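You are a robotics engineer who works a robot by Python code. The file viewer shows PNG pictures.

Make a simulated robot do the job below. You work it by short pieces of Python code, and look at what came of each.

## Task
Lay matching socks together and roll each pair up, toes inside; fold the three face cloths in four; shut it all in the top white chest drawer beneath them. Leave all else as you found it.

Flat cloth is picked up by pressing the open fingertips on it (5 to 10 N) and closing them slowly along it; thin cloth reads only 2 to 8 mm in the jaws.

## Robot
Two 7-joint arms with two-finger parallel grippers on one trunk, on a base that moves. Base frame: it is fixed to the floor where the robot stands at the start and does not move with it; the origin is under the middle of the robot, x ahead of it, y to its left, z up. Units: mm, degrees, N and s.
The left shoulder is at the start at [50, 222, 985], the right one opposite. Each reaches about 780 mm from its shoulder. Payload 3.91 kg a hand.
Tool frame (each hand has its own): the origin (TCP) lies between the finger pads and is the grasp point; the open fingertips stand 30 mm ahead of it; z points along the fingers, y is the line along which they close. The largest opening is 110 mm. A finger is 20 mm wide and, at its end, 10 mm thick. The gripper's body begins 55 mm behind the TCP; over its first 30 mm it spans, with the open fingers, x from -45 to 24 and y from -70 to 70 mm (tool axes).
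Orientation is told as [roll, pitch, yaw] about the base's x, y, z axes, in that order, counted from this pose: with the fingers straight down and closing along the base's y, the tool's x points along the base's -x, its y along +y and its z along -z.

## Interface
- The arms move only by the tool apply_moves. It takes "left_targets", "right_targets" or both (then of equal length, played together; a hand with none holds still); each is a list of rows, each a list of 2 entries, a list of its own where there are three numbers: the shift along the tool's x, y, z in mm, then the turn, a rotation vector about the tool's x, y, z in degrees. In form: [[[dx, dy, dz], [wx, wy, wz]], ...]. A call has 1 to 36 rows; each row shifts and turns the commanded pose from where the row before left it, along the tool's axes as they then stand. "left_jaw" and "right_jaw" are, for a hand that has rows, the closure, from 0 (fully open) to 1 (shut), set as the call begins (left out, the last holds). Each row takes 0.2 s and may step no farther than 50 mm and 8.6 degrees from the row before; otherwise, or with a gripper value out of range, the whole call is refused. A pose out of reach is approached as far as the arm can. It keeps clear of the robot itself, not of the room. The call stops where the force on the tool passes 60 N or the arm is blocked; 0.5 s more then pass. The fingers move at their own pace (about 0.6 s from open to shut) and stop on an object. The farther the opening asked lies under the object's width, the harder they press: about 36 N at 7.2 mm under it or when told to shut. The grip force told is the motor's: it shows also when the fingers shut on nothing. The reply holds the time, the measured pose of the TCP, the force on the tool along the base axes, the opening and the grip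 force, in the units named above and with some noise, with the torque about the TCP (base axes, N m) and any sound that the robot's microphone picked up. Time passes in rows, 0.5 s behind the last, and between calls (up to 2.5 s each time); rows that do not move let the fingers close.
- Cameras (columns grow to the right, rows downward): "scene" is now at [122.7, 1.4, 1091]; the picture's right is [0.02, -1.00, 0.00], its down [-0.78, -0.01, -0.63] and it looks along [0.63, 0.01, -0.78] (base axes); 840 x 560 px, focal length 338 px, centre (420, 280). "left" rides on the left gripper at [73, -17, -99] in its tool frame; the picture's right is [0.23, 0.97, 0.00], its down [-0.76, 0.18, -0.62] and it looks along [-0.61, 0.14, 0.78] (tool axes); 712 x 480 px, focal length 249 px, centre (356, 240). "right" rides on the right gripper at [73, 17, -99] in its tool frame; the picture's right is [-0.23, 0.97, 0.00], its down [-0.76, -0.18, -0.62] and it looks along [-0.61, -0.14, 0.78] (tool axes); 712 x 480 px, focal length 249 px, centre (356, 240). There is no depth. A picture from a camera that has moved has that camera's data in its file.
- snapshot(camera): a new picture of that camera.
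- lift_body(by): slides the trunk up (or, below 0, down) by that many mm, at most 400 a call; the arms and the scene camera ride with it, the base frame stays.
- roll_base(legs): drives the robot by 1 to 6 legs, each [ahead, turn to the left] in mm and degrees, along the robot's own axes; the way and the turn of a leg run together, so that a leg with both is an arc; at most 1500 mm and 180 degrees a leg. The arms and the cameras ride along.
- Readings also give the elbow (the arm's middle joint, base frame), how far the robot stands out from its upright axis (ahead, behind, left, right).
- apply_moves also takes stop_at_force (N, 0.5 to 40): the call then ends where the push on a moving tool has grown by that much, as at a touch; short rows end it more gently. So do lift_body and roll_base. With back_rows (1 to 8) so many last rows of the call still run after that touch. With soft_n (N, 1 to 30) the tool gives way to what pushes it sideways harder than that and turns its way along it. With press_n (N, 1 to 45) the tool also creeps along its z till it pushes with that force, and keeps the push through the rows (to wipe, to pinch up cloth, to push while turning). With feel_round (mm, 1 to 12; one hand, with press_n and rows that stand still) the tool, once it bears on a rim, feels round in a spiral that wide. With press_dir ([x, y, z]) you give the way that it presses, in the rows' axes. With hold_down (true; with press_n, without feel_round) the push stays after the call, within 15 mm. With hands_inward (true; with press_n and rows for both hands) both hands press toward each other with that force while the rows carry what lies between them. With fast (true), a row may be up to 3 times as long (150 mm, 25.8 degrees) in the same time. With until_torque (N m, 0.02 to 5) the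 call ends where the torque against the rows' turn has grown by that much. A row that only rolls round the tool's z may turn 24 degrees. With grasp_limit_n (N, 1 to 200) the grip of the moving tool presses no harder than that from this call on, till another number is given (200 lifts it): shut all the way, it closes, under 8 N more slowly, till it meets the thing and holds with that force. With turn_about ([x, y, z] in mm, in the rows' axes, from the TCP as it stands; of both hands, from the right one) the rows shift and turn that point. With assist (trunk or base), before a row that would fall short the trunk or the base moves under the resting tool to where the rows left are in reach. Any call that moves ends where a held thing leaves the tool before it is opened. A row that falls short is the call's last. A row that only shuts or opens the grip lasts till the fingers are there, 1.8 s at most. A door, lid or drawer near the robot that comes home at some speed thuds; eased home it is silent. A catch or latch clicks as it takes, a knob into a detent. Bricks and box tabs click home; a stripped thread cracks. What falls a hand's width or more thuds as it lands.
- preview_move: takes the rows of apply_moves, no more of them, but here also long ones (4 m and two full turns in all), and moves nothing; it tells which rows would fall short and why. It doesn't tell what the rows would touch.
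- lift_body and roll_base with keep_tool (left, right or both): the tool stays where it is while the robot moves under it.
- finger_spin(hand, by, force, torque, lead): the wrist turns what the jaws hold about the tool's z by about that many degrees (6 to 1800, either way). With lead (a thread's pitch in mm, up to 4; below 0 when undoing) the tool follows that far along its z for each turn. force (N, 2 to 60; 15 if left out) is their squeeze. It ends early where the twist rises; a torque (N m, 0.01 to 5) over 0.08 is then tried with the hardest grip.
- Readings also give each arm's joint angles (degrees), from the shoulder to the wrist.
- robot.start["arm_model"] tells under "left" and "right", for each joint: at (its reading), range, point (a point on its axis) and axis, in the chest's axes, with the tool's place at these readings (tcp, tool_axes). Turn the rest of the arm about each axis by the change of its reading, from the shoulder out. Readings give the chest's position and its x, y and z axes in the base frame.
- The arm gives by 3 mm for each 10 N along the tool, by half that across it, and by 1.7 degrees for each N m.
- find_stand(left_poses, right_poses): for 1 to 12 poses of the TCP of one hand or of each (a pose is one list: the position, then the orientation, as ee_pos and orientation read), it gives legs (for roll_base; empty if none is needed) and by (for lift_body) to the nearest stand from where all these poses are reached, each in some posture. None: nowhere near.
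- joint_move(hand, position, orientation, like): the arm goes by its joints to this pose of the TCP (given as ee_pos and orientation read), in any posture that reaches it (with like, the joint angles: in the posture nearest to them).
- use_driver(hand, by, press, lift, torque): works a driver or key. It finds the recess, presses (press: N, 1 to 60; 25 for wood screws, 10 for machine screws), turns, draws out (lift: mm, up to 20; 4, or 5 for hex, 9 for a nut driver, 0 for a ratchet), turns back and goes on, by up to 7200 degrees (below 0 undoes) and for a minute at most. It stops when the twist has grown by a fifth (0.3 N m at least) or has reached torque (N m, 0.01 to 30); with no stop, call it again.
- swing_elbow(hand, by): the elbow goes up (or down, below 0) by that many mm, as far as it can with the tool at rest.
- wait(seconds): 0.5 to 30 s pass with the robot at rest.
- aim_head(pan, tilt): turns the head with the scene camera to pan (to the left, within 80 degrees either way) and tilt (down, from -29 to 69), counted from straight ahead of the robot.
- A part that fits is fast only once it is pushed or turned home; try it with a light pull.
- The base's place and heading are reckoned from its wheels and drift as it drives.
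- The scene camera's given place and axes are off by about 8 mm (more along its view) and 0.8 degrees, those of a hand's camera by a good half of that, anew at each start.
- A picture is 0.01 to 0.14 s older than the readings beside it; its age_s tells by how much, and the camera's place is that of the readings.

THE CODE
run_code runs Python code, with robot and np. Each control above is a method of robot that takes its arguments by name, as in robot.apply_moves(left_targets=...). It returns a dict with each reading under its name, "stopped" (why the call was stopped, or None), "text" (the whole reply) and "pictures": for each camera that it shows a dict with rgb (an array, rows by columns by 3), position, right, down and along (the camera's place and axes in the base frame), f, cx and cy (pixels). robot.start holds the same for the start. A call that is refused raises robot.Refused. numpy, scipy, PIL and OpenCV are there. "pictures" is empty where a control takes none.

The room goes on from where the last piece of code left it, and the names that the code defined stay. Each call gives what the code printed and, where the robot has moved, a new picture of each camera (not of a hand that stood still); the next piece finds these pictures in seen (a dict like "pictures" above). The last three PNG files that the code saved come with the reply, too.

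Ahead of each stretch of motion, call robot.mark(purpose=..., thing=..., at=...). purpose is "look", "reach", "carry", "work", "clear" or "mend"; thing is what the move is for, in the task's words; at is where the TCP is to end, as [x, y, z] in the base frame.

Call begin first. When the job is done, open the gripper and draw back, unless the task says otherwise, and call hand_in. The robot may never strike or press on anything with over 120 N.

Request:
begin()

```text
The code runs in /workdir/runs/start0.
time: 0.0
left_ee_pos: [373.0, 154.0, 842.6]
left_orientation: [0.0, -0.1, 0.0]
left_ft_force: [0.0, 0.0, 0.0]
left_ft_torque: [0.0, 0.0, 0.0]
left_opening: 109.9
left_gripper_force: 0.0
left_joint angles: [85.4, 44.9, -74.9, 118.6, -87.2, 101.9, -106.3]
left_elbow: [274.0, 418.0, 972.0]
right_ee_pos: [390.6, -100.7, 827.1]
right_orientation: [0.0, 0.0, 0.0]
right_ft_force: [0.0, 0.0, 0.0]
right_ft_torque: [0.0, 0.0, 0.0]
right_opening: 109.9
right_gripper_force: 0.1
right_joint angles: [88.0, 34.4, -81.3, 111.4, -88.8, 97.6, -103.1]
right_elbow: [307.0, -374.0, 979.0]
trunk travel left (down, up): [-227.0, 256.0]
robot x, y, heading: [0.8, -1.6, 0.0]
stands out: [440.0, 290.0, 480.0, 440.0]
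chest position: [-0.0, -0.0, 984.7]
chest axes: [[1.0, 0.0, 0.0], [0.0, 1.0, 0.0], [0.0, 0.0, 1.0]]
head pan, tilt: [1.0, 50.9]
at 0 s; pictures: scene, right, left
```

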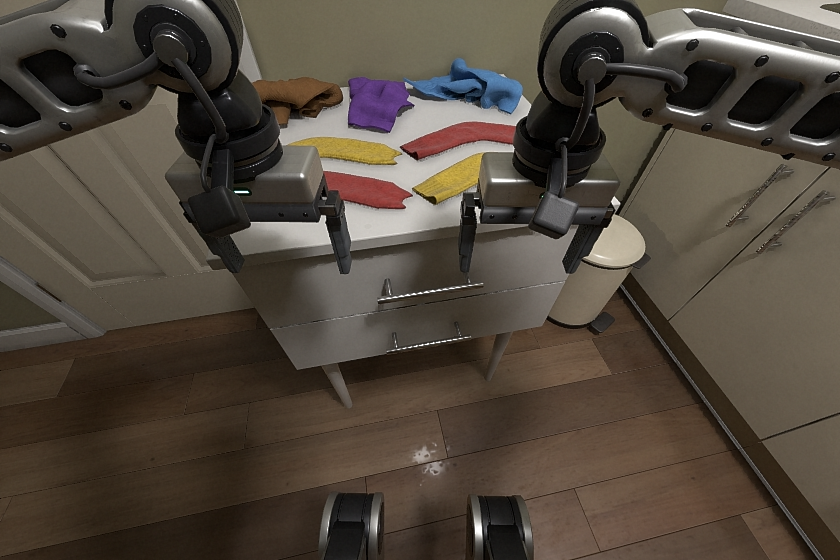

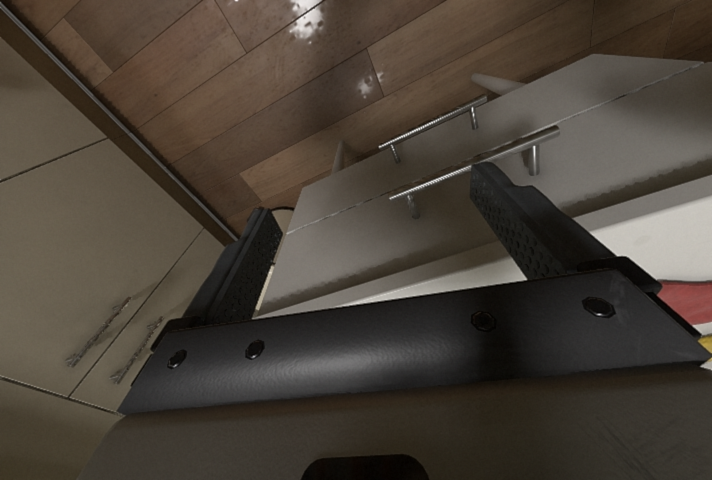

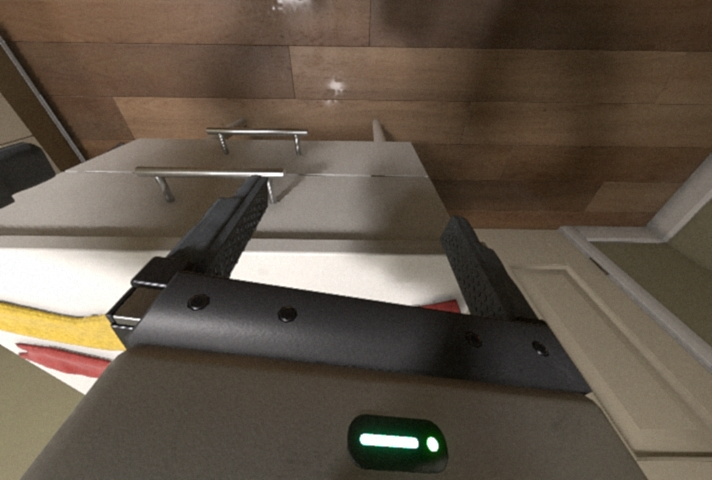

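```python
import numpy as np, cv2, json
from PIL import Image
s=robot.start
print(s.keys())
for k,v in s.items():
    if k not in('pictures','text'): print(k,v)
for k,p in s['pictures'].items():
    print(k,{a:(b if a!='rgb' else b.shape) for a,b in p.items()})
im=s['pictures']['scene']['rgb']
Image.fromarray(im[30:330,180:660]).resize((1440,900),Image.LANCZOS).save('a.png')
print([m for m in dir(robot) if not m.startswith('_')])
```

```text
dict_keys(['stopped', 'text', 'time', 'left_ee_pos', 'left_orientation', 'left_ft_force', 'left_ft_torque', 'left_opening', 'left_gripper_force', 'left_joint angles', 'left_elbow', 'right_ee_pos', 'right_orientation', 'right_ft_force', 'right_ft_torque', 'right_opening', 'right_gripper_force', 'right_joint angles', 'right_elbow', 'trunk travel left (down, up)', 'robot x, y, heading', 'stands out', 'chest position', 'chest axes', 'head pan, tilt', 'pictures', 'arm_model'])
stopped None
time 0.0
left_ee_pos [373.0, 154.0, 842.6]
left_orientation [0.0, -0.1, 0.0]
left_ft_force [0.0, 0.0, 0.0]
left_ft_torque [0.0, 0.0, 0.0]
left_opening 109.9
left_gripper_force 0.0
left_joint angles [85.4, 44.9, -74.9, 118.6, -87.2, 101.9, -106.3]
left_elbow [274.0, 418.0, 972.0]
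right_ee_pos [390.6, -100.7, 827.1]
right_orientation [0.0, 0.0, 0.0]
right_ft_force [0.0, 0.0, 0.0]
right_ft_torque [0.0, 0.0, 0.0]
right_opening 109.9
right_gripper_force 0.1
right_joint angles [88.0, 34.4, -81.3, 111.4, -88.8, 97.6, -103.1]
right_elbow [307.0, -374.0, 979.0]
trunk travel left (down, up) [-227.0, 256.0]
robot x, y, heading [0.8, -1.6, 0.0]
stands out [440.0, 290.0, 480.0, 440.0]
chest position [-0.0, -0.0, 984.7]
chest axes [[1.0, 0.0, 0.0], [0.0, 1.0, 0.0], [0.0, 0.0, 1.0]]
head pan, tilt [1.0, 50.9]
arm_model {'left': {'at': [85.42, 44.86, -74.91, 118.62, -87.21, 101.93, -106.34], 'range': [[-66.0, 170.0], [-23.0, 147.0], [-147.0, 147.0], [2.0, 144.0], [-164.0, 164.0], [-115.0, 115.0], [-172.0, 172.0]], 'point': [[50.0, 157.8, 0.0], [50.0, 222.2, 0.0], [113.1, 285.2, -5.0], [274.3, 418.5, -12.7], [318.8, 337.8, 7.3], [372.8, 154.0, 47.9], [372.9, 154.0, -7.1]], 'axis': [[0.0, -1.0, 0.0], [0.0798, 0.0, 0.9968], [-0.7065, -0.7054, 0.0566], [0.106, -0.1845, -0.9771], [-0.2758, 0.9386, -0.2071], [0.9594, 0.2821, 0.0011], [-0.0011, 0.0001, 1.0]], 'slides': [False, False, False, False, False, False, False], 'tcp': [373.0, 154.0, -142.1], 'tool_axes': [[-1.0, -0.0008, -0.0011], [-0.0008, 1.0, -0.0001], [0.0011, -0.0001, -1.0]]}, 'right': {'at': [87.97, 34.41, -81.35, 111.39, -88.81, 97.62, -103.06], 'range': [[-66.0, 170.0], [-23.0, 147.0], [-147.0, 147.0], [2.0, 144.0], [-164.0, 164.0], [-115.0, 115.0], [-172.0, 172.0]], 'point': [[50.0, -157.8, 0.0], [50.0, -222.2, 0.0], [123.6, -272.7, -2.6], [306.6, -374.1, -6.1], [346.8, -289.7, 6.5], [390.7, -100.6, 32.4], [390.7, -100.6, -22.6]], 'axis': [[0.0, -1.0, 0.0], [-0.0355, 0.0, -0.9994], [0.8245, -0.5651, -0.0293], [-0.0499, -0.1241, 0.991], [0.2242, 0.9655, 0.1322], [-0.9741, 0.2262, 0.0002], [-0.0003, -0.0004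, -1.0]], 'slides': [False, False, False, False, False, False, False], 'tcp': [390.6, -100.7, -157.6], 'tool_axes': [[-1.0, 0.0002, 0.0003], [0.0002, 1.0, -0.0004], [-0.0003, -0.0004, -1.0]]}}
scene {'position': array([ 122.7,    1.4, 1091. ]), 'right': array([ 0.0173, -0.9999,  0.    ]), 'down': array([-0.7763, -0.0134, -0.6302]), 'along': array([ 0.6302,  0.0109, -0.7764]), 'f': 337.7, 'cx': 420.0, 'cy': 280.0, 'age_s': 0.039, 'rgb': (560, 840, 3)}
right {'position': array([316.5, -82.2, 925.6]), 'right': array([ 2.282e-01,  9.736e-01, -1.000e-04]), 'down': array([ 0.762 , -0.1785,  0.6225]), 'along': array([ 0.6061, -0.1421, -0.7826]), 'f': 249.0, 'cx': 356.0, 'cy': 240.0, 'age_s': 0.021, 'rgb': (480, 712, 3)}
left {'position': array([300. , 136.4, 942.6]), 'right': array([-2.272e-01,  9.739e-01,  1.000e-04]), 'down': array([0.7613, 0.1776, 0.6236]), 'along': array([ 0.6073,  0.1418, -0.7818]), 'f': 249.0, 'cx': 356.0, 'cy': 240.0, 'age_s': 0.041, 'rgb': (480, 712, 3)}
['Refused', 'start']
at 0 s; pictures: a.png
```

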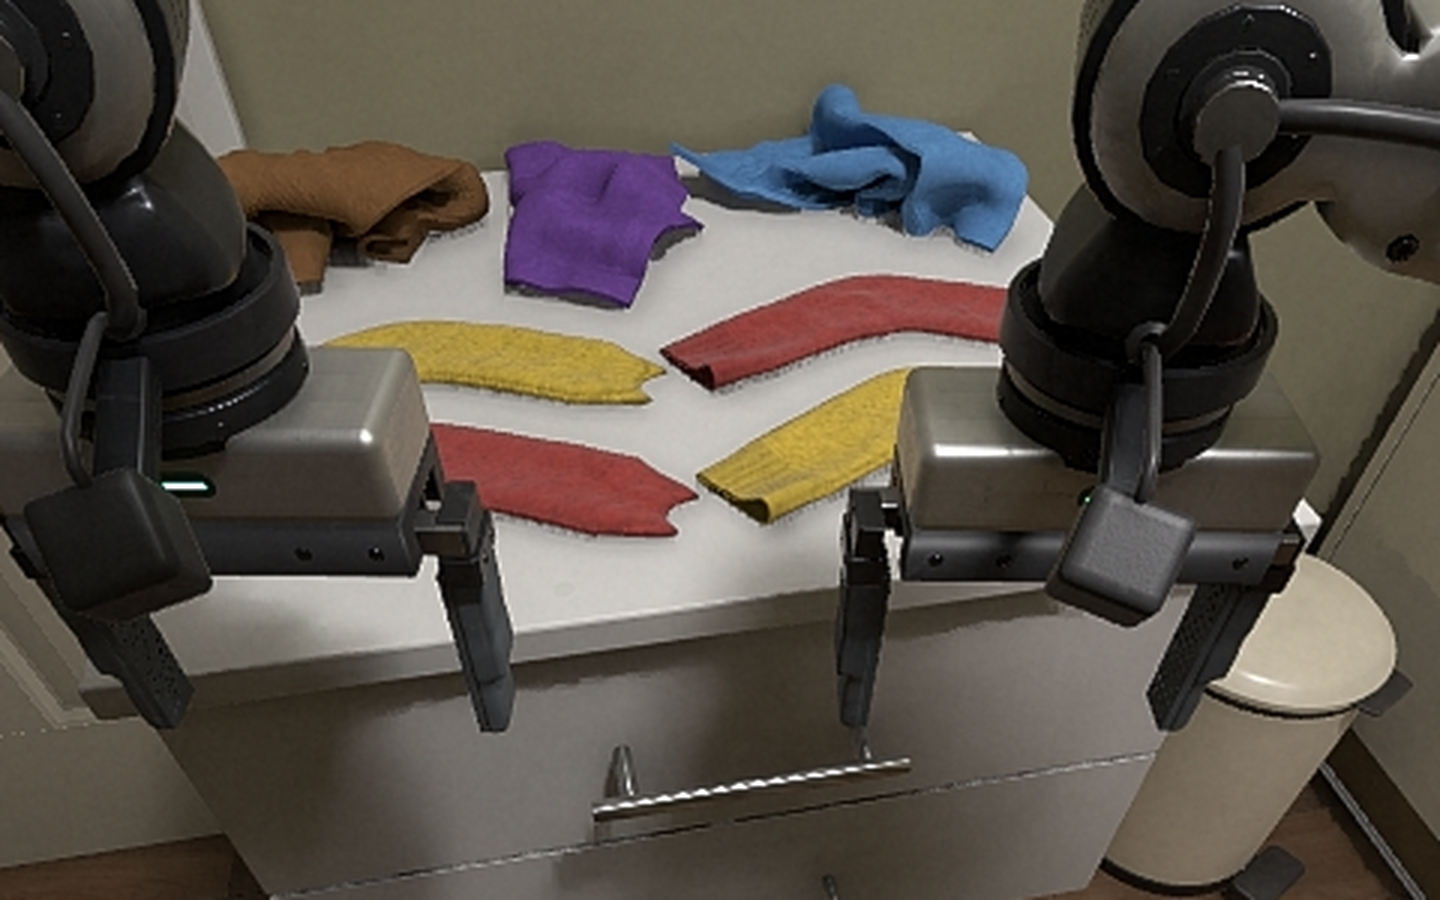

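```python
from scipy.spatial.transform import Rotation as Rot, Slerp
np.set_printoptions(precision=1,suppress=True)
def ray(c,u,v):
    d=np.array(c['along'])+np.array(c['right'])*(u-c['cx'])/c['f']+np.array(c['down'])*(v-c['cy'])/c['f']
    return np.array(c['position'],float),d/np.linalg.norm(d)
def onz(c,u,v,z):
    o,d=ray(c,u,v); return o+d*(z-o[2])/d[2]
def proj(c,P):
    P=np.array(P,float)-c['position']; z=P@c['along']
    return np.stack([c['cx']+c['f']*(P@c['right'])/z,c['cy']+c['f']*(P@c['down'])/z],-1)
def tri(*obs):
    A=np.zeros((3,3));b=np.zeros(3);L=[]
    for c,u,v in obs:
        o,d=ray(c,u,v);M=np.eye(3)-np.outer(d,d);A+=M;b+=M@o;L.append((M,o))
    P=np.linalg.solve(A,b)
    return P,[round(float(np.linalg.norm(M@(P-o))),1) for M,o in L]
def crop(c,x0,y0,x1,y1,k=3,name='a.png',gain=1.0,grid=20):
    im=c['rgb'][y0:y1,x0:x1]
    im=np.clip(im.astype(float)*gain,0,255).astype(np.uint8)
    im=cv2.resize(im,None,fx=k,fy=k,interpolation=cv2.INTER_CUBIC)
    if grid:
        for x in range((x0//grid+1)*grid,x1,grid):
            X=int((x-x0+.5)*k);cv2.line(im,(X,0),(X,8),(0,255,255),1);cv2.putText(im,str(x),(X-12,20),0,.35,(0,255,255),1)
        for y in range((y0//grid+1)*grid,y1,grid):
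            Y=int((y-y0+.5)*k);cv2.line(im,(0,Y),(8,Y),(0,255,255),1);cv2.putText(im,str(y),(10,Y+4),0,.35,(0,255,255),1)
    Image.fromarray(im).save(name)
S,Lc,Rc=[s['pictures'][k] for k in('scene','left','right')]
print('handle L',tri((S,379,301),(Lc,283,173),(Rc,559,130)))
print('handle R',tri((S,483,285),(Lc,137,171),(Rc,391,198)))
print('handle2 L',tri((S,387,352),(Lc,307,133),(Rc,486,99)))
print('handle2 R',tri((S,471,337),(Lc,207,131),(Rc,380,149)))
print('bottom L',tri((S,298,369),(Lc,412,142),(Rc,591,54)))
print('bottom R',tri((S,542,326),(Lc,136,139),(Rc,304,187)))
print('gap L',tri((S,271,329),(Lc,428,177),(Rc,703,62)))
print('gap R',tri((S,565,281),(Lc,62,172),(Rc,287,233)))
for z in (700,720,740,760):
    print(z,[onz(S,u,v,z) for u,v in [(207,260),(620,202),(503,73),(262,82)]])
crop(Lc,0,100,712,400,2,'a.png');crop(Rc,200,30,712,380,2,'b.png')
```

```text
handle L (array([421.8,  78.8, 681.7]), [12.6, 8.3, 6.3])
handle R (array([464.1, -83.3, 668.7]), [11.9, 6.4, 8.3])
handle2 L (array([425.2,  80.5, 511.3]), [13.3, 9.0, 7.6])
handle2 R (array([466. , -83.7, 497.5]), [12.0, 6.9, 8.8])
bottom L (array([419.4, 271.3, 434.9]), [12.6, 10.8, 5.5])
bottom R (array([ 544., -265.,  414.]), [11.1, 9.9, 11.2])
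gap L (array([417.9, 266. , 602.8]), [11.2, 9.7, 3.9])
gap R (array([ 553. , -272.7,  569.2]), [7.8, 7.2, 8.3])
700 [array([474.7, 341.2, 700. ]), array([ 630.8, -357. ,  700. ]), array([1235.5, -225.8,  700. ]), array([1157.9,  469. ,  700. ])]
720 [array([456.6, 323.9, 720. ]), array([ 604.8, -338.6,  720. ]), array([1178.6, -214.1,  720. ]), array([1104.9,  445. ,  720. ])]
740 [array([438.6, 306.5, 740. ]), array([ 578.8, -320.3,  740. ]), array([1121.7, -202.5,  740. ]), array([1052. ,  421.1,  740. ])]
760 [array([420.6, 289.1, 760. ]), array([ 552.8, -302. ,  760. ]), array([1064.8, -190.9,  760. ]), array([999. , 397.2, 760. ])]
at 0 s; pictures: a.png, b.png
```

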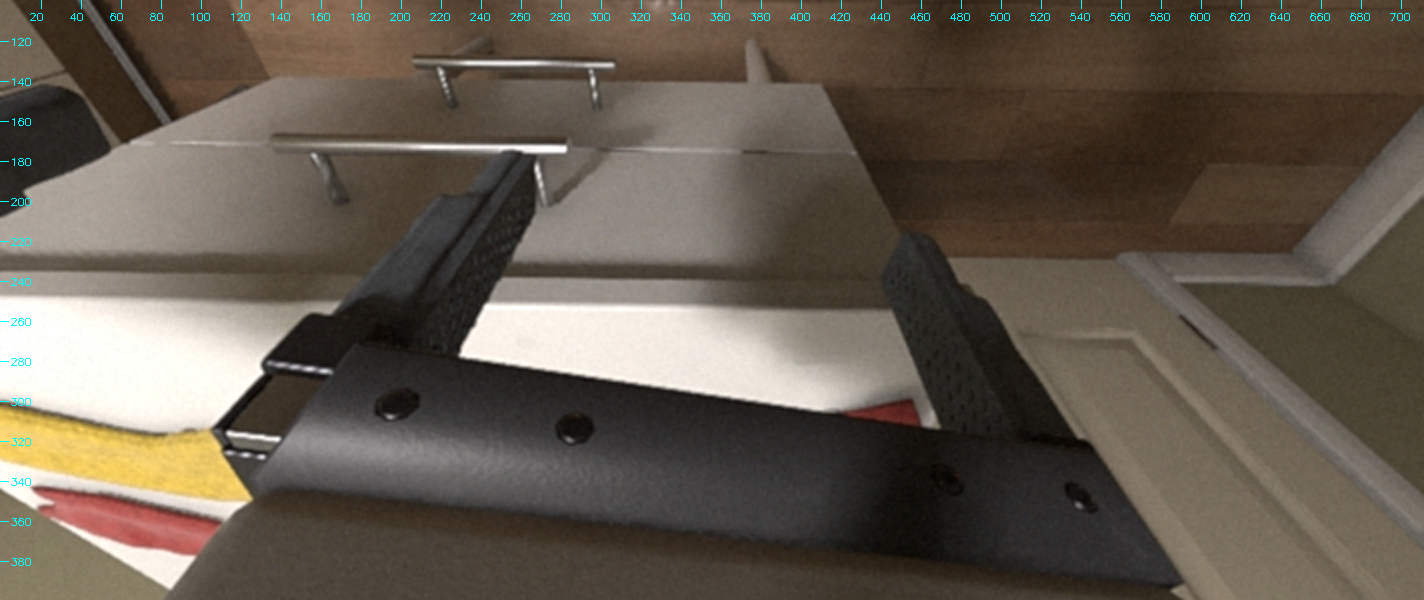

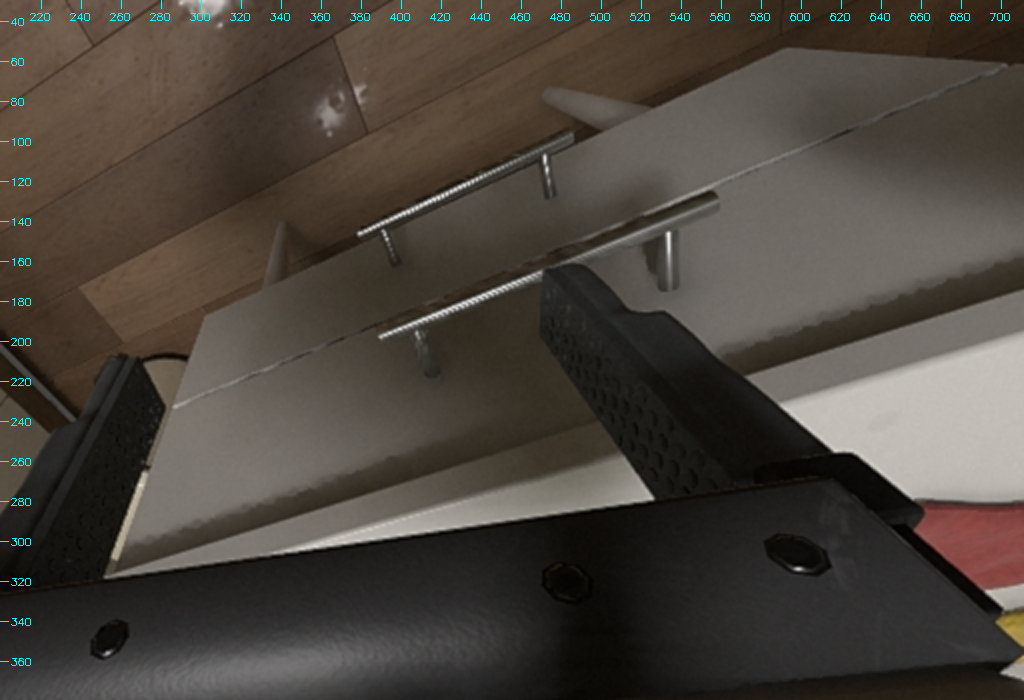

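```python
R0=np.diag([-1.,1,-1])
def o2R(o): return Rot.from_euler('xyz',o,degrees=True).as_matrix()@R0
def R2o(R): return Rot.from_matrix(R@R0).as_euler('xyz',degrees=True)
def tips(st,h):
    p=np.array(st[h+'_ee_pos']);R=o2R(st[h+'_orientation']);w=st[h+'_opening']/2
    return np.array([p+R@np.array([x,sg*(w+t),30]) for sg in(1,-1) for x,t in((10,0),(-10,0),(-10,10),(10,10))])
def overlay(c,pts,x0,y0,x1,y1,k,name,gain=1.5):
    im=np.clip(c['rgb'][y0:y1,x0:x1].astype(float)*gain,0,255).astype(np.uint8)
    im=cv2.resize(im,None,fx=k,fy=k,interpolation=cv2.INTER_CUBIC)
    for u,v in proj(c,pts):
        cv2.circle(im,(int((u-x0)*k),int((v-y0)*k)),2,(255,0,0),-1)
    Image.fromarray(im).save(name)
overlay(S,np.vstack([tips(s,'left'),tips(s,'right')]),190,190,630,310,4,'a.png',1.8)
overlay(Lc,tips(s,'left'),180,150,540,300,4,'b.png',1.8)
overlay(Rc,tips(s,'right'),200,140,560,290,4,'c.png',1.8)
```

```text
at 0 s; pictures: a.png, b.png, c.png
```

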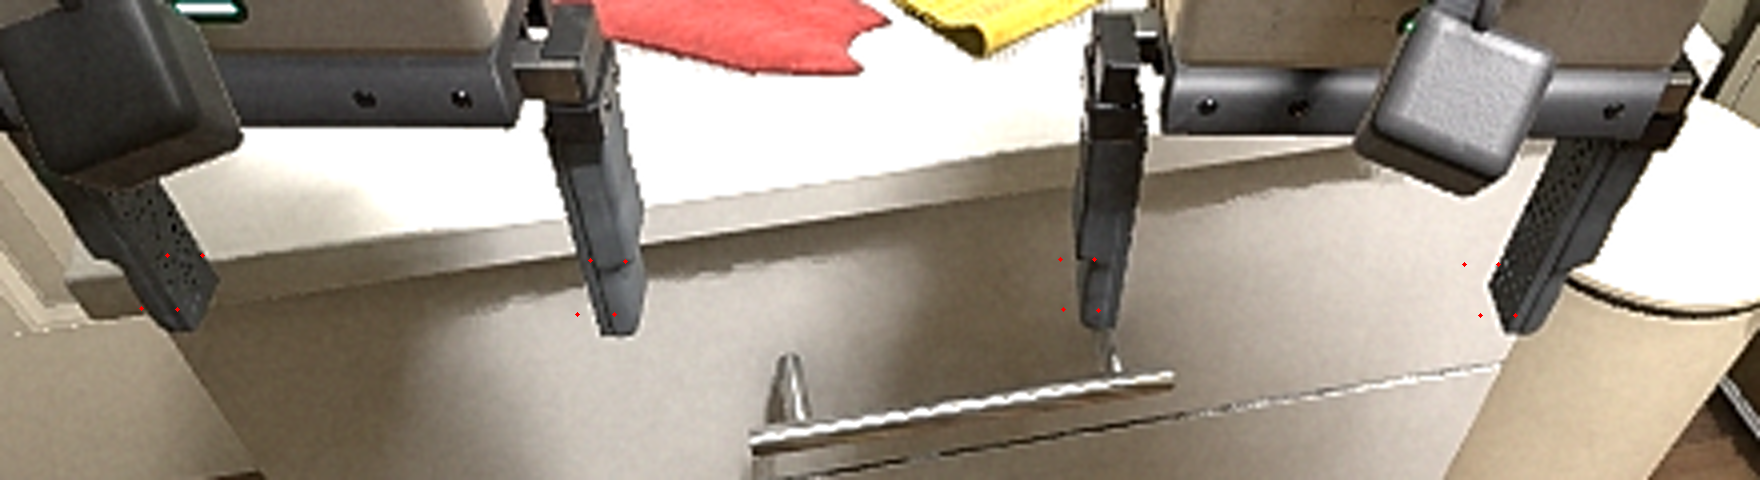

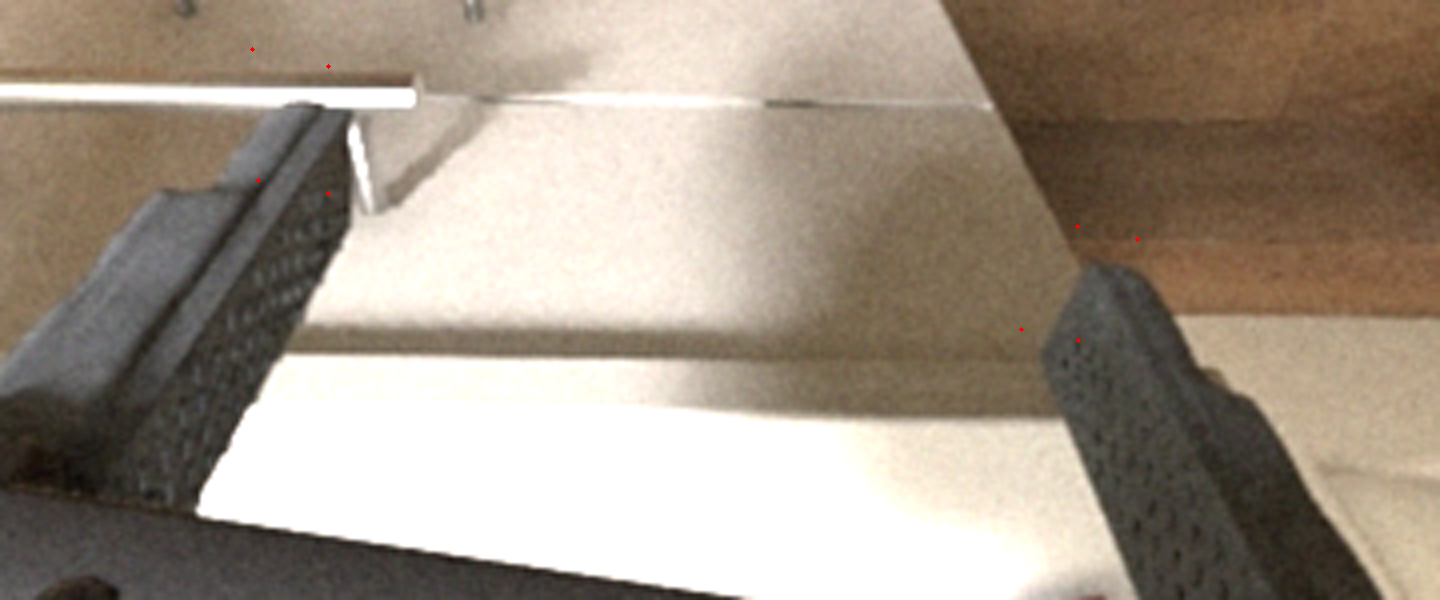

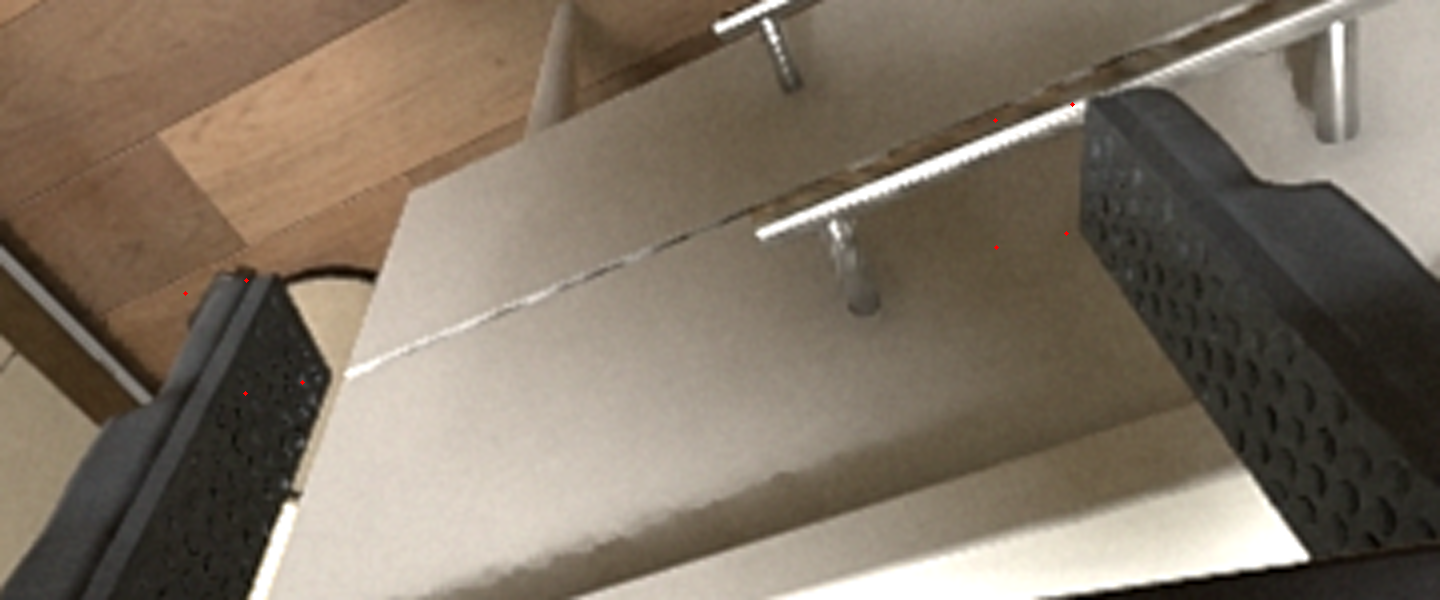

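```python
from scipy.optimize import least_squares
CAL={k:np.zeros(6) for k in('scene','left','right')}
def cal(c,name,p=None):
    p=CAL[name] if p is None else p
    B=np.stack([c['right'],c['down'],c['along']],1).astype(float)
    B2=B@Rot.from_rotvec(np.radians(p[3:])).as_matrix()
    d=dict(c);d['position']=np.array(c['position'],float)+B@p[:3];d['right'],d['down'],d['along']=B2.T
    return d
def tp(st,h,x,y,z): return np.array(st[h+'_ee_pos'])+o2R(st[h+'_orientation'])@np.array([x,y,z],float)
KN=[('scene',S,tp(s,'left',9,55,30),(239.2,272)),('scene',S,tp(s,'left',-9,55,30),(244.7,260.7)),
('scene',S,tp(s,'left',9,-55,30),(340.5,273.5)),('scene',S,tp(s,'right',9,55,30),(468.7,271.7)),
('scene',S,tp(s,'right',9,-55,30),(566.2,273.2)),('scene',S,tp(s,'right',-9,-55,30),(562.2,262)),
('left',Lc,tp(s,'left',9,-55,30),(267.5,178)),('left',Lc,tp(s,'left',-9,-55,30),(268,203.7)),
('left',Lc,tp(s,'left',9,55,30),(452.5,216.2)),('left',Lc,tp(s,'left',-9,55,30),(440.5,238)),
('right',Rc,tp(s,'right',9,-55,30),(269.2,209.2)),('right',Rc,tp(s,'right',-9,-55,30),(282.7,233.7)),
('right',Rc,tp(s,'right',9,55,30),(471.2,165)),('right',Rc,tp(s,'right',-9,55,30),(470,195.5))]
def t3(a,b,c): return [('scene',S,a),('left',Lc,b),('right',Rc,c)]
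TR={'hL':t3((378.7,300.8),(283.5,174),(559,130)),'hR':t3((483.3,284.8),(136,169.5),(389.5,198.7)),
'h2L':t3((387,352),(307,133),(486,98)),'h2R':t3((471,337),(206.5,131.5),(379,147.5)),
'bL':t3((298,369),(411,142),(593,53.5)),'bR':t3((542,326),(136,139),(302.5,187.5)),
'gL':t3((271,329),(428,176.5),(703,62)),'gR':t3((565,281.5),(62,172),(287,233.5))}
def BA(KN,TR,same_z=(),verbose=True):
    names=list(TR);cn=['scene','left','right']
    P0=np.array([tri(*[(cal(c,n),*uv) for n,c,uv in TR[k]])[0] for k in names])
    sig={'scene':np.array([5,5,8,.6,.6,.6]),'left':np.array([3,3,4,.4,.4,.4]),'right':np.array([3,3,4,.4,.4,.4])}
    def res(x):
        C={n:x[6*i:6*i+6] for i,n in enumerate(cn)};P=x[18:].reshape(-1,3);r=[]
        for n in cn:r+=list(C[n]/sig[n])
        for n,c,X,uv in KN:r+=list((proj(cal(c,n,C[n]),X)-uv)/1.2)
        for k,X in zip(names,P):
            for n,c,uv in TR[k]:r+=list((proj(cal(c,n,C[n]),X)-uv)/.8)
        for grp in same_z:
            z=np.array([P[names.index(k),2] for k in grp]);r+=list((z-z.mean())/1.)
        return np.array(r)
    o=least_squares(res,np.r_[np.concatenate([CAL[n] for n in cn]),P0.ravel()],loss='soft_l1')
    for i,n in enumerate(cn):CAL[n]=o.x[6*i:6*i+6]
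    P=dict(zip(names,o.x[18:].reshape(-1,3)))
    if verbose:
        print({k:np.round(v,2).tolist() for k,v in CAL.items()});print('rms',np.sqrt(np.mean(o.fun**2)),'max',abs(o.fun).max())
        for k in P:print(k,P[k])
    return P
SZ=[('hL','hR'),('h2L','h2R'),('bL','bR'),('gL','gR')]
P=BA(KN,TR,SZ)
Sc=cal(S,'scene');L2=cal(Lc,'left');R2=cal(Rc,'right')
# top front edge from planes
def plane(c,a,b):
    o,d=ray(c,*a);_,e=ray(c,*b);n=np.cross(d,e);return n/np.linalg.norm(n),o
pl=[plane(Sc,(207,260),(455,226.5)),plane(L2,(5,248),(440,254.5)),plane(R2,(280,318),(710,196.5))]
for y in(250,0,-250):
    A=np.array([[n[0],n[2]] for n,o in pl]);b=np.array([n@o-n[1]*y for n,o in pl])
    print(y,np.linalg.lstsq(A,b,rcond=None)[:2])
for z in (765,775,785):
    print(z,[onz(Sc,u,v,z) for u,v in [(207,260),(620,202),(503,73),(262,82)]])
```

```text
{'scene': [-2.2, -5.64, 1.57, 0.06, -0.53, 0.06], 'left': [-2.07, -3.47, -0.8, 0.42, -0.3, 0.14], 'right': [-7.85, -0.23, 9.38, -0.35, 0.03, 0.2]}
rms 0.6469482158890569 max 2.61602819047246
hL [428.3  78.6 672.6]
hR [463.  -85.7 671.5]
h2L [428.9  79.  504.2]
h2R [463.9 -85.  504. ]
bL [424.1 271.9 426.9]
bR [ 538.5 -261.   427.2]
gL [426.2 273.2 586.3]
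gR [ 540.6 -261.6  586.7]
250 (array([409.2, 788.6]), array([0.2]))
0 (array([476.7, 772.4]), array([4.6]))
-250 (array([544.3, 756.3]), array([22.8]))
765 [array([424.8, 295.4, 765. ]), array([ 554. , -290.8,  765. ]), array([1062.2, -179.5,  765. ]), array([1006.2,  408.1,  765. ])]
775 [array([415.7, 286.5, 775. ]), array([ 541. , -281.8,  775. ]), array([1033.8, -174. ,  775. ]), array([979.5, 395.8, 775. ])]
785 [array([406.7, 277.6, 785. ]), array([ 528.1, -272.9,  785. ]), array([1005.3, -168.4,  785. ]), array([952.7, 383.4, 785. ])]
at 0 s; pictures: none, as the robot has not moved
```

```python
ST=dict(s)
def upd(r,show=True):
    for k,v in r.items():
        if k not in('pictures',):ST[k]=v
    if show:
        print('t',r.get('time'),'stopped',r.get('stopped'))
        for h in('left','right'):
            if h+'_ee_pos' in r:
                p,R=pose(h)
                print(' ',h,'c',W2C(p),'o',R2o(RC.T@R),'F',r.get(h+'_ft_force'),'open',r.get(h+'_opening'),'gf',r.get(h+'_gripper_force'),'q',np.round(r.get(h+'_joint angles')).astype(int).tolist())
        ex=[l for l in r['text'].split('\n') if l.split(':')[0].strip() not in s.keys()]
        if ex:print('  ',' | '.join(ex))
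    return r
TH=12.0;OC=np.array([476.,5,0]);RC=Rot.from_euler('z',TH,degrees=True).as_matrix()
def C2W(p): return np.array(p,float)@RC.T+OC
def W2C(p): return (np.array(p,float)-OC)@RC
def pose(h): return np.array(ST[h+'_ee_pos'],float),o2R(ST[h+'_orientation'])
def cpose(h):
    p,R=pose(h);return W2C(p),RC.T@R
def rows_of(p0,R0_,seq):
    rows=[];p,R=p0,R0_
    for q,Q in seq:
        rows.append([(R.T@(q-p)).tolist(),Rot.from_matrix(R.T@Q).as_rotvec(degrees=True).tolist()]);p,R=q,Q
    return rows
def asR(o): 
    o=np.array(o,float);return o if o.shape==(3,3) else o2R(o)
def seg(p,R,q,Q,n):
    w=Rot.from_matrix(R.T@Q).as_rotvec()
    return [(p+(q-p)*t,R@Rot.from_rotvec(w*t).as_matrix()) for t in np.arange(1,n+1)/n]
def nseg(p,R,q,Q,step,ang):
    return max(1,int(np.ceil(max(np.linalg.norm(q-p)/step,np.degrees(Rot.from_matrix(R.T@Q).magnitude())/ang)-1e-6)))
def plan(L=None,R=None,step=40,ang=8.0):
    # waypoints (pos, ori[, step]) in the chest frame; both lists same length
    W={h:w for h,w in(('left',L),('right',R)) if w is not None};cur={h:cpose(h) for h in W};seq={h:[] for h in W}
    for i in range(len(next(iter(W.values())))):
        tg={};n=1
        for h in W:
            w=W[h][i]
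            if w is None: tg[h]=cur[h];continue
            tg[h]=(np.array(w[0],float),cur[h][1] if w[1] is None else asR(w[1]))
            n=max(n,nseg(*cur[h],*tg[h],w[2] if len(w)>2 else step,ang))
        for h in W: seq[h]+=seg(*cur[h],*tg[h],n);cur[h]=tg[h]
    return seq
def run(seq,lj=None,rj=None,show=True,hold=0,**kw):
    seq={h:list(v)+[v[-1]]*hold for h,v in seq.items()}
    n=len(next(iter(seq.values())));k=int(np.ceil(n/36));cuts=np.linspace(0,n,k+1).astype(int)
    allrows={h:rows_of(*cpose(h),seq[h]) for h in seq}
    for a,b in zip(cuts[:-1],cuts[1:]):
        arg={h+'_targets':allrows[h][a:b] for h in seq}
        if lj is not None and 'left' in seq:arg['left_jaw']=lj
        if rj is not None and 'right' in seq:arg['right_jaw']=rj
        r=upd(robot.apply_moves(**arg,**kw),show)
        if r['stopped']:break
    return r
def go(L=None,R=None,lj=None,rj=None,step=40,ang=8.0,**kw): return run(plan(L,R,step,ang),lj,rj,**kw)
def prev(seq):
    a={}
    for h in seq:
        v=seq[h]
        if len(v)>36: v=[v[i] for i in np.linspace(0,len(v)-1,36).round().astype(int)]
        a[h+'_targets']=rows_of(*cpose(h),v)
    print(robot.preview_move(**a)['text'])
def mark(purpose,thing,at): robot.mark(purpose=purpose,thing=thing,at=[round(float(x),1) for x in C2W(at)])
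mark('look','socks and face cloths on the chest',[-30,330,960])
r=upd(robot.lift_body(by=190))
r=upd(robot.roll_base(legs=[[115,12]]))
print(r['text'])
```

```text
t 2.9 stopped None
  left c [ -69.7  167.4 1032.1] o [  0.   0. -12.] F [-0.7, -0.6, -1.3] open 109.9 gf 0.0 q [86, 45, -75, 119, -87, 102, -106]
  right c [-105.4  -85.9 1016.3] o [  0.   0. -12.] F [0.3, 0.7, 0.2] open 109.9 gf 0.0 q [88, 34, -81, 111, -89, 98, -103]
t 4.4 stopped None
  left c [  22.4  233.3 1031.9] o [ 0.   0.  -0.2] F [0.9, -0.8, -0.6] open 109.9 gf 0.1 q [86, 45, -75, 118, -87, 102, -106]
  right c [  38.9  -21.7 1016.7] o [ 0.   0.  -0.3] F [0.7, -0.7, -1.1] open 109.9 gf 0.1 q [88, 34, -81, 111, -89, 98, -103]
time: 4.4
left_ee_pos: [449.4, 237.9, 1031.9]
left_orientation: [0.0, 0.0, 11.8]
left_ft_force: [0.9, -0.8, -0.6]
left_ft_torque: [0.18, 0.06, 0.03]
left_opening: 109.9
left_gripper_force: 0.1
left_joint angles: [85.6, 44.9, -75.0, 118.5, -87.1, 101.9, -106.4]
left_elbow: [298.0, 477.0, 1162.0]
right_ee_pos: [518.6, -8.1, 1016.7]
right_orientation: [0.0, 0.0, 11.7]
right_ft_force: [0.7, -0.7, -1.1]
right_ft_torque: [0.18, 0.09, -0.15]
right_opening: 109.9
right_gripper_force: 0.1
right_joint angles: [88.1, 34.4, -81.4, 111.3, -88.7, 97.6, -103.2]
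right_elbow: [491.0, -293.0, 1168.0]
trunk travel left (down, up): [-416.0, 67.0]
robot x, y, heading: [116.8, 11.9, 12.0]
stands out: [440.0, 290.0, 480.0, 440.0]
chest position: [115.3, 11.2, 1173.6]
chest axes: [[0.9792, 0.2031, -0.0005], [-0.2031, 0.9792, -0.0001], [0.0004, 0.0002, 1.0]]
head pan, tilt: [1.0, 50.9]
at 4 s; pictures: scene, right, left
```

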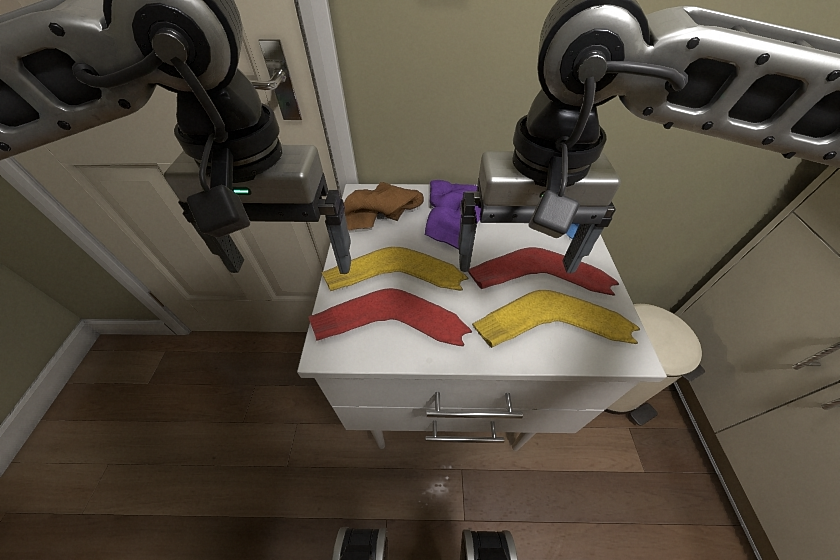

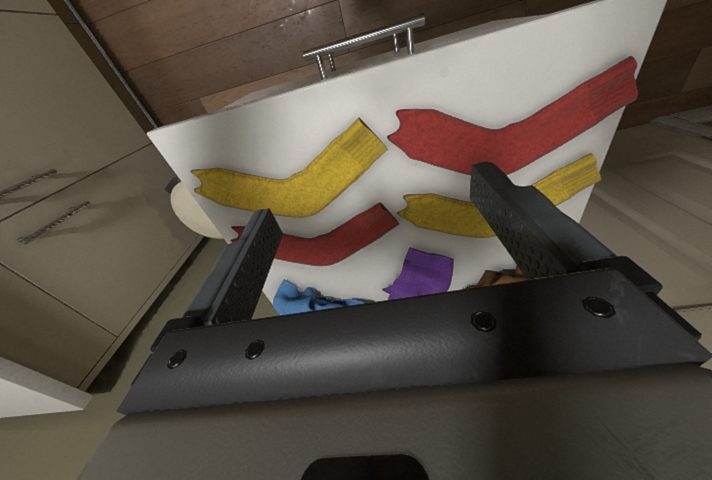

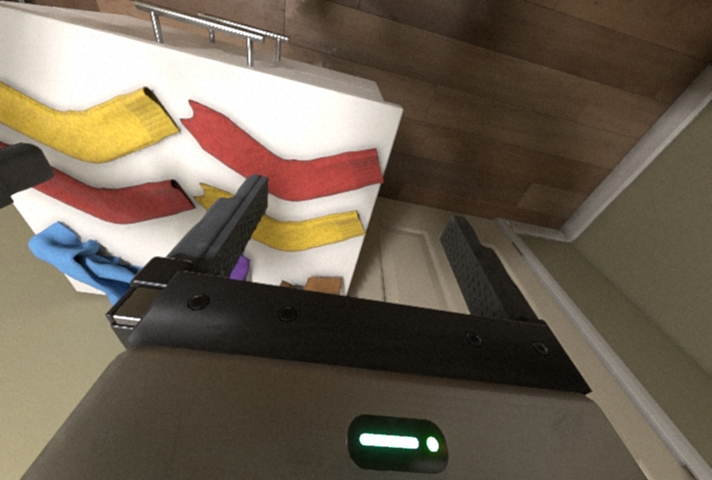

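```python
S1,L1,R1=[seen[k] for k in('scene','left','right')]
crop(S1,285,170,685,400,4,'a.png')
crop(L1,0,0,420,310,3,'b.png')
crop(R1,130,0,680,320,3,'c.png')
```

```text
at 4 s; pictures: a.png, b.png, c.png
```

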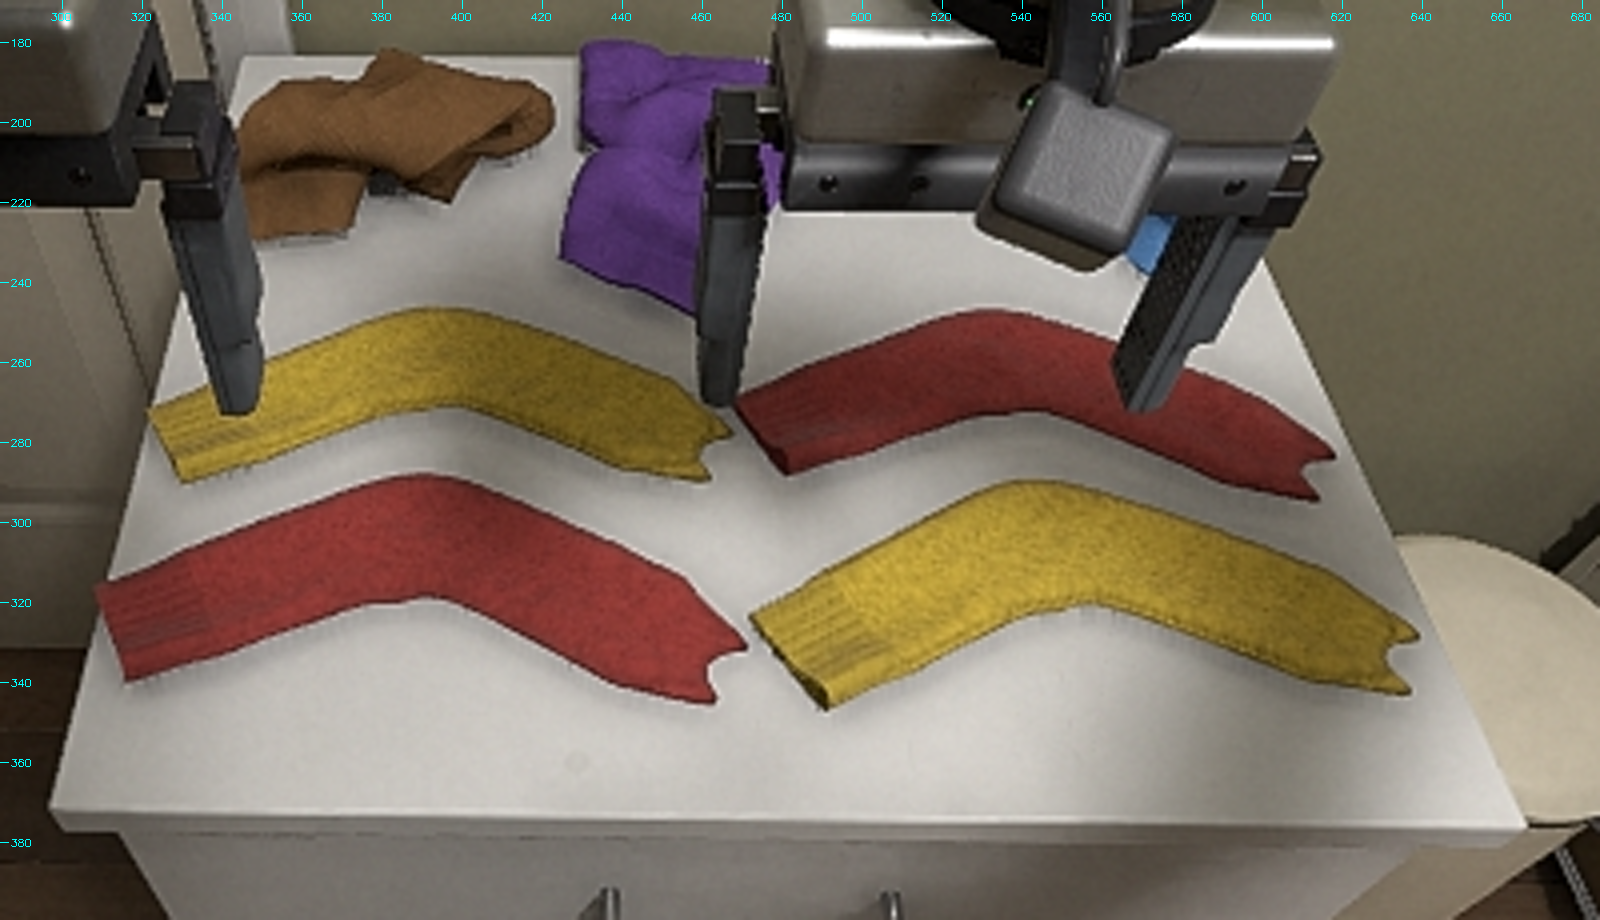

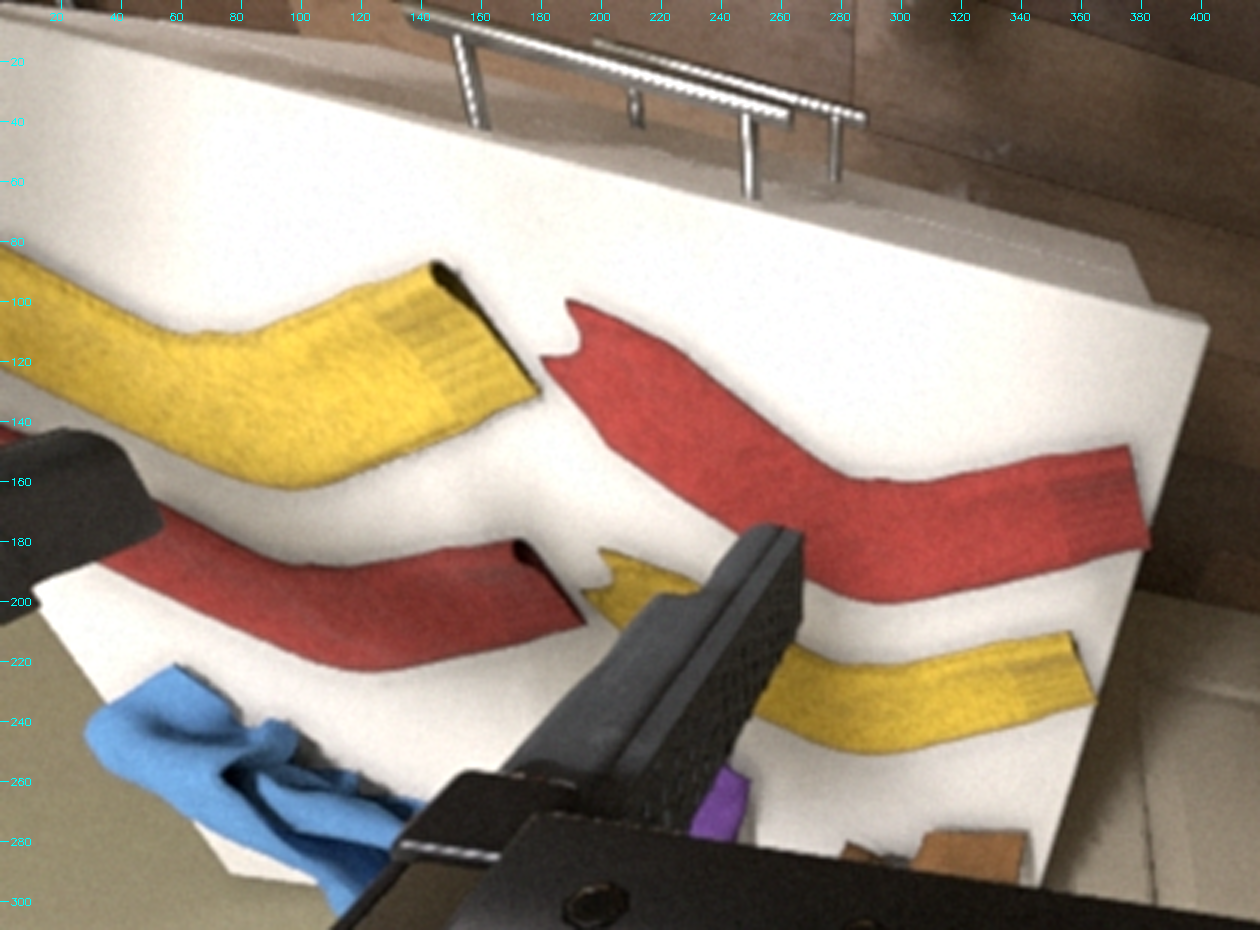

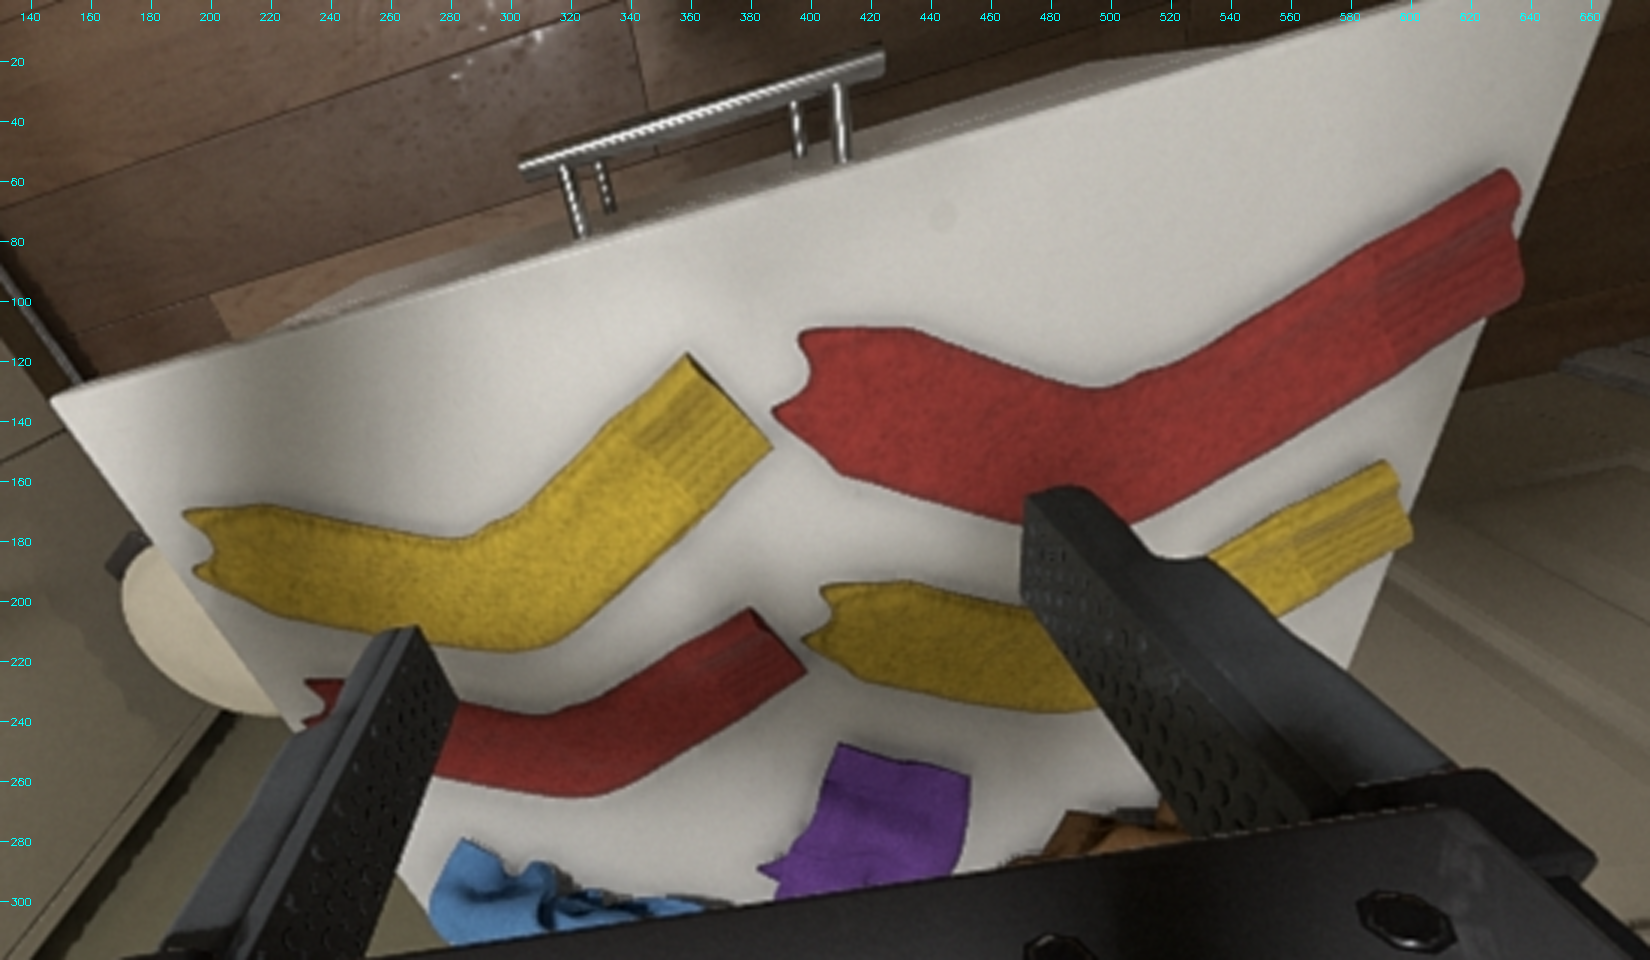

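```python
def sa(x,y): return ('scene',S1,(285+x/4,170+y/4))
def sb(x,y): return ('left',L1,(x/3,y/3))
def sc_(x,y): return ('right',R1,(130+x/3,y/3))
TR.update({'FL':[sa(49,807),sb(1211,325)],'FR':[sa(1527,827),sc_(50,400)],
'rt1':[sa(748,647),sb(540,357),sc_(771,411)],'rt2':[sa(715,703),sb(567,299),sc_(800,335)],
'yt1':[sa(734,434),sb(581,592),sc_(802,639)],'yt2':[sa(711,481),sb(599,549),sc_(820,591)],
'yc':[sa(749,615),sb(541,394),sc_(774,448)],'rc':[sa(735,402),sb(586,623),sc_(807,671)],
'Yt1':[sa(1420,635),sc_(192,571)],'Yt2':[sa(1411,693),sc_(182,514)],
'Rc':[sa(96,589),sb(1151,547),sc_(1523,295)],'Yc':[sa(148,411),sb(1096,703),sc_(1413,539)],
'pur':[sa(561,257),sb(750,779),sc_(971,776)],
'hL1':[('scene',S1,(426,414.5)),sb(791,118),sc_(884,58)],'hR1':[('scene',S1,(523,415.5)),sc_(519,167)]})
SZ+=[('FL','FR'),('rt1','yt1','Yt1'),('hL1','hR1')]
P=BA(KN,TR,SZ,verbose=True)
for k in P: print(k,W2C(P[k]))
```

```text
{'scene': [-2.32, -5.88, 1.8, 0.01, -0.52, 0.1], 'left': [-2.19, -3.67, -1.01, 0.32, -0.25, 0.1], 'right': [-7.49, -0.34, 9.4, -0.4, -0.09, 0.14]}
rms 0.5279470756769028 max 2.498120925837919
hL [428.7  78.6 671.9]
hR [463.4 -86.  670.9]
h2L [429.8  79.1 502.2]
h2R [465.  -85.5 502.1]
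bL [425.2 273.2 423.2]
bR [ 540.5 -263.   423.5]
gL [427.1 274.  584.3]
gR [ 542.2 -263.1  584.8]
FL [413.  283.5 778.6]
FR [ 533.  -279.5  778.4]
rt1 [546.2  24.4 777.4]
rt2 [517.   34.4 777.3]
yt1 [661.9  46.4 777.3]
yt2 [633.5  53.  775.7]
yc [561.3  26.2 779.1]
rc [681.8  49.9 777.6]
Yt1 [ 614.3 -254.9  777.5]
Yt2 [ 583.9 -245.4  779.5]
Rc [509.3 306.4 785.6]
Yc [610.  325.2 783.6]
pur [757.3 152.9 782.8]
hL1 [430.   78.4 668.6]
hR1 [464.1 -88.3 668.6]
hL [-31.   81.8 671.9]
hR [-31.3 -86.4 670.9]
h2L [-29.8  82.1 502.2]
h2R [-29.6 -86.2 502.1]
bL [  6.1 272.9 423.2]
bR [   7.3 -275.5  423.5]
gL [  8.1 273.3 584.3]
gR [   9.  -276.   584.8]
FL [ -3.7 285.5 778.6]
FR [  -3.4 -290.1  778.4]
rt1 [ 72.7   4.4 777.4]
rt2 [ 46.2  20.2 777.3]
yt1 [190.5   1.8 777.3]
yt2 [164.   14.3 775.7]
yc [ 87.9   3.  779.1]
rc [210.6   1.1 777.6]
Yt1 [  81.3 -283.   777.5]
Yt2 [  53.5 -267.3  779.5]
Rc [ 95.2 287.8 785.6]
Yc [197.7 285.4 783.6]
pur [305.9  86.1 782.8]
hL1 [-29.7  81.4 668.6]
hR1 [-31.  -88.8 668.6]
at 4 s; pictures: none, as the robot has not moved
```

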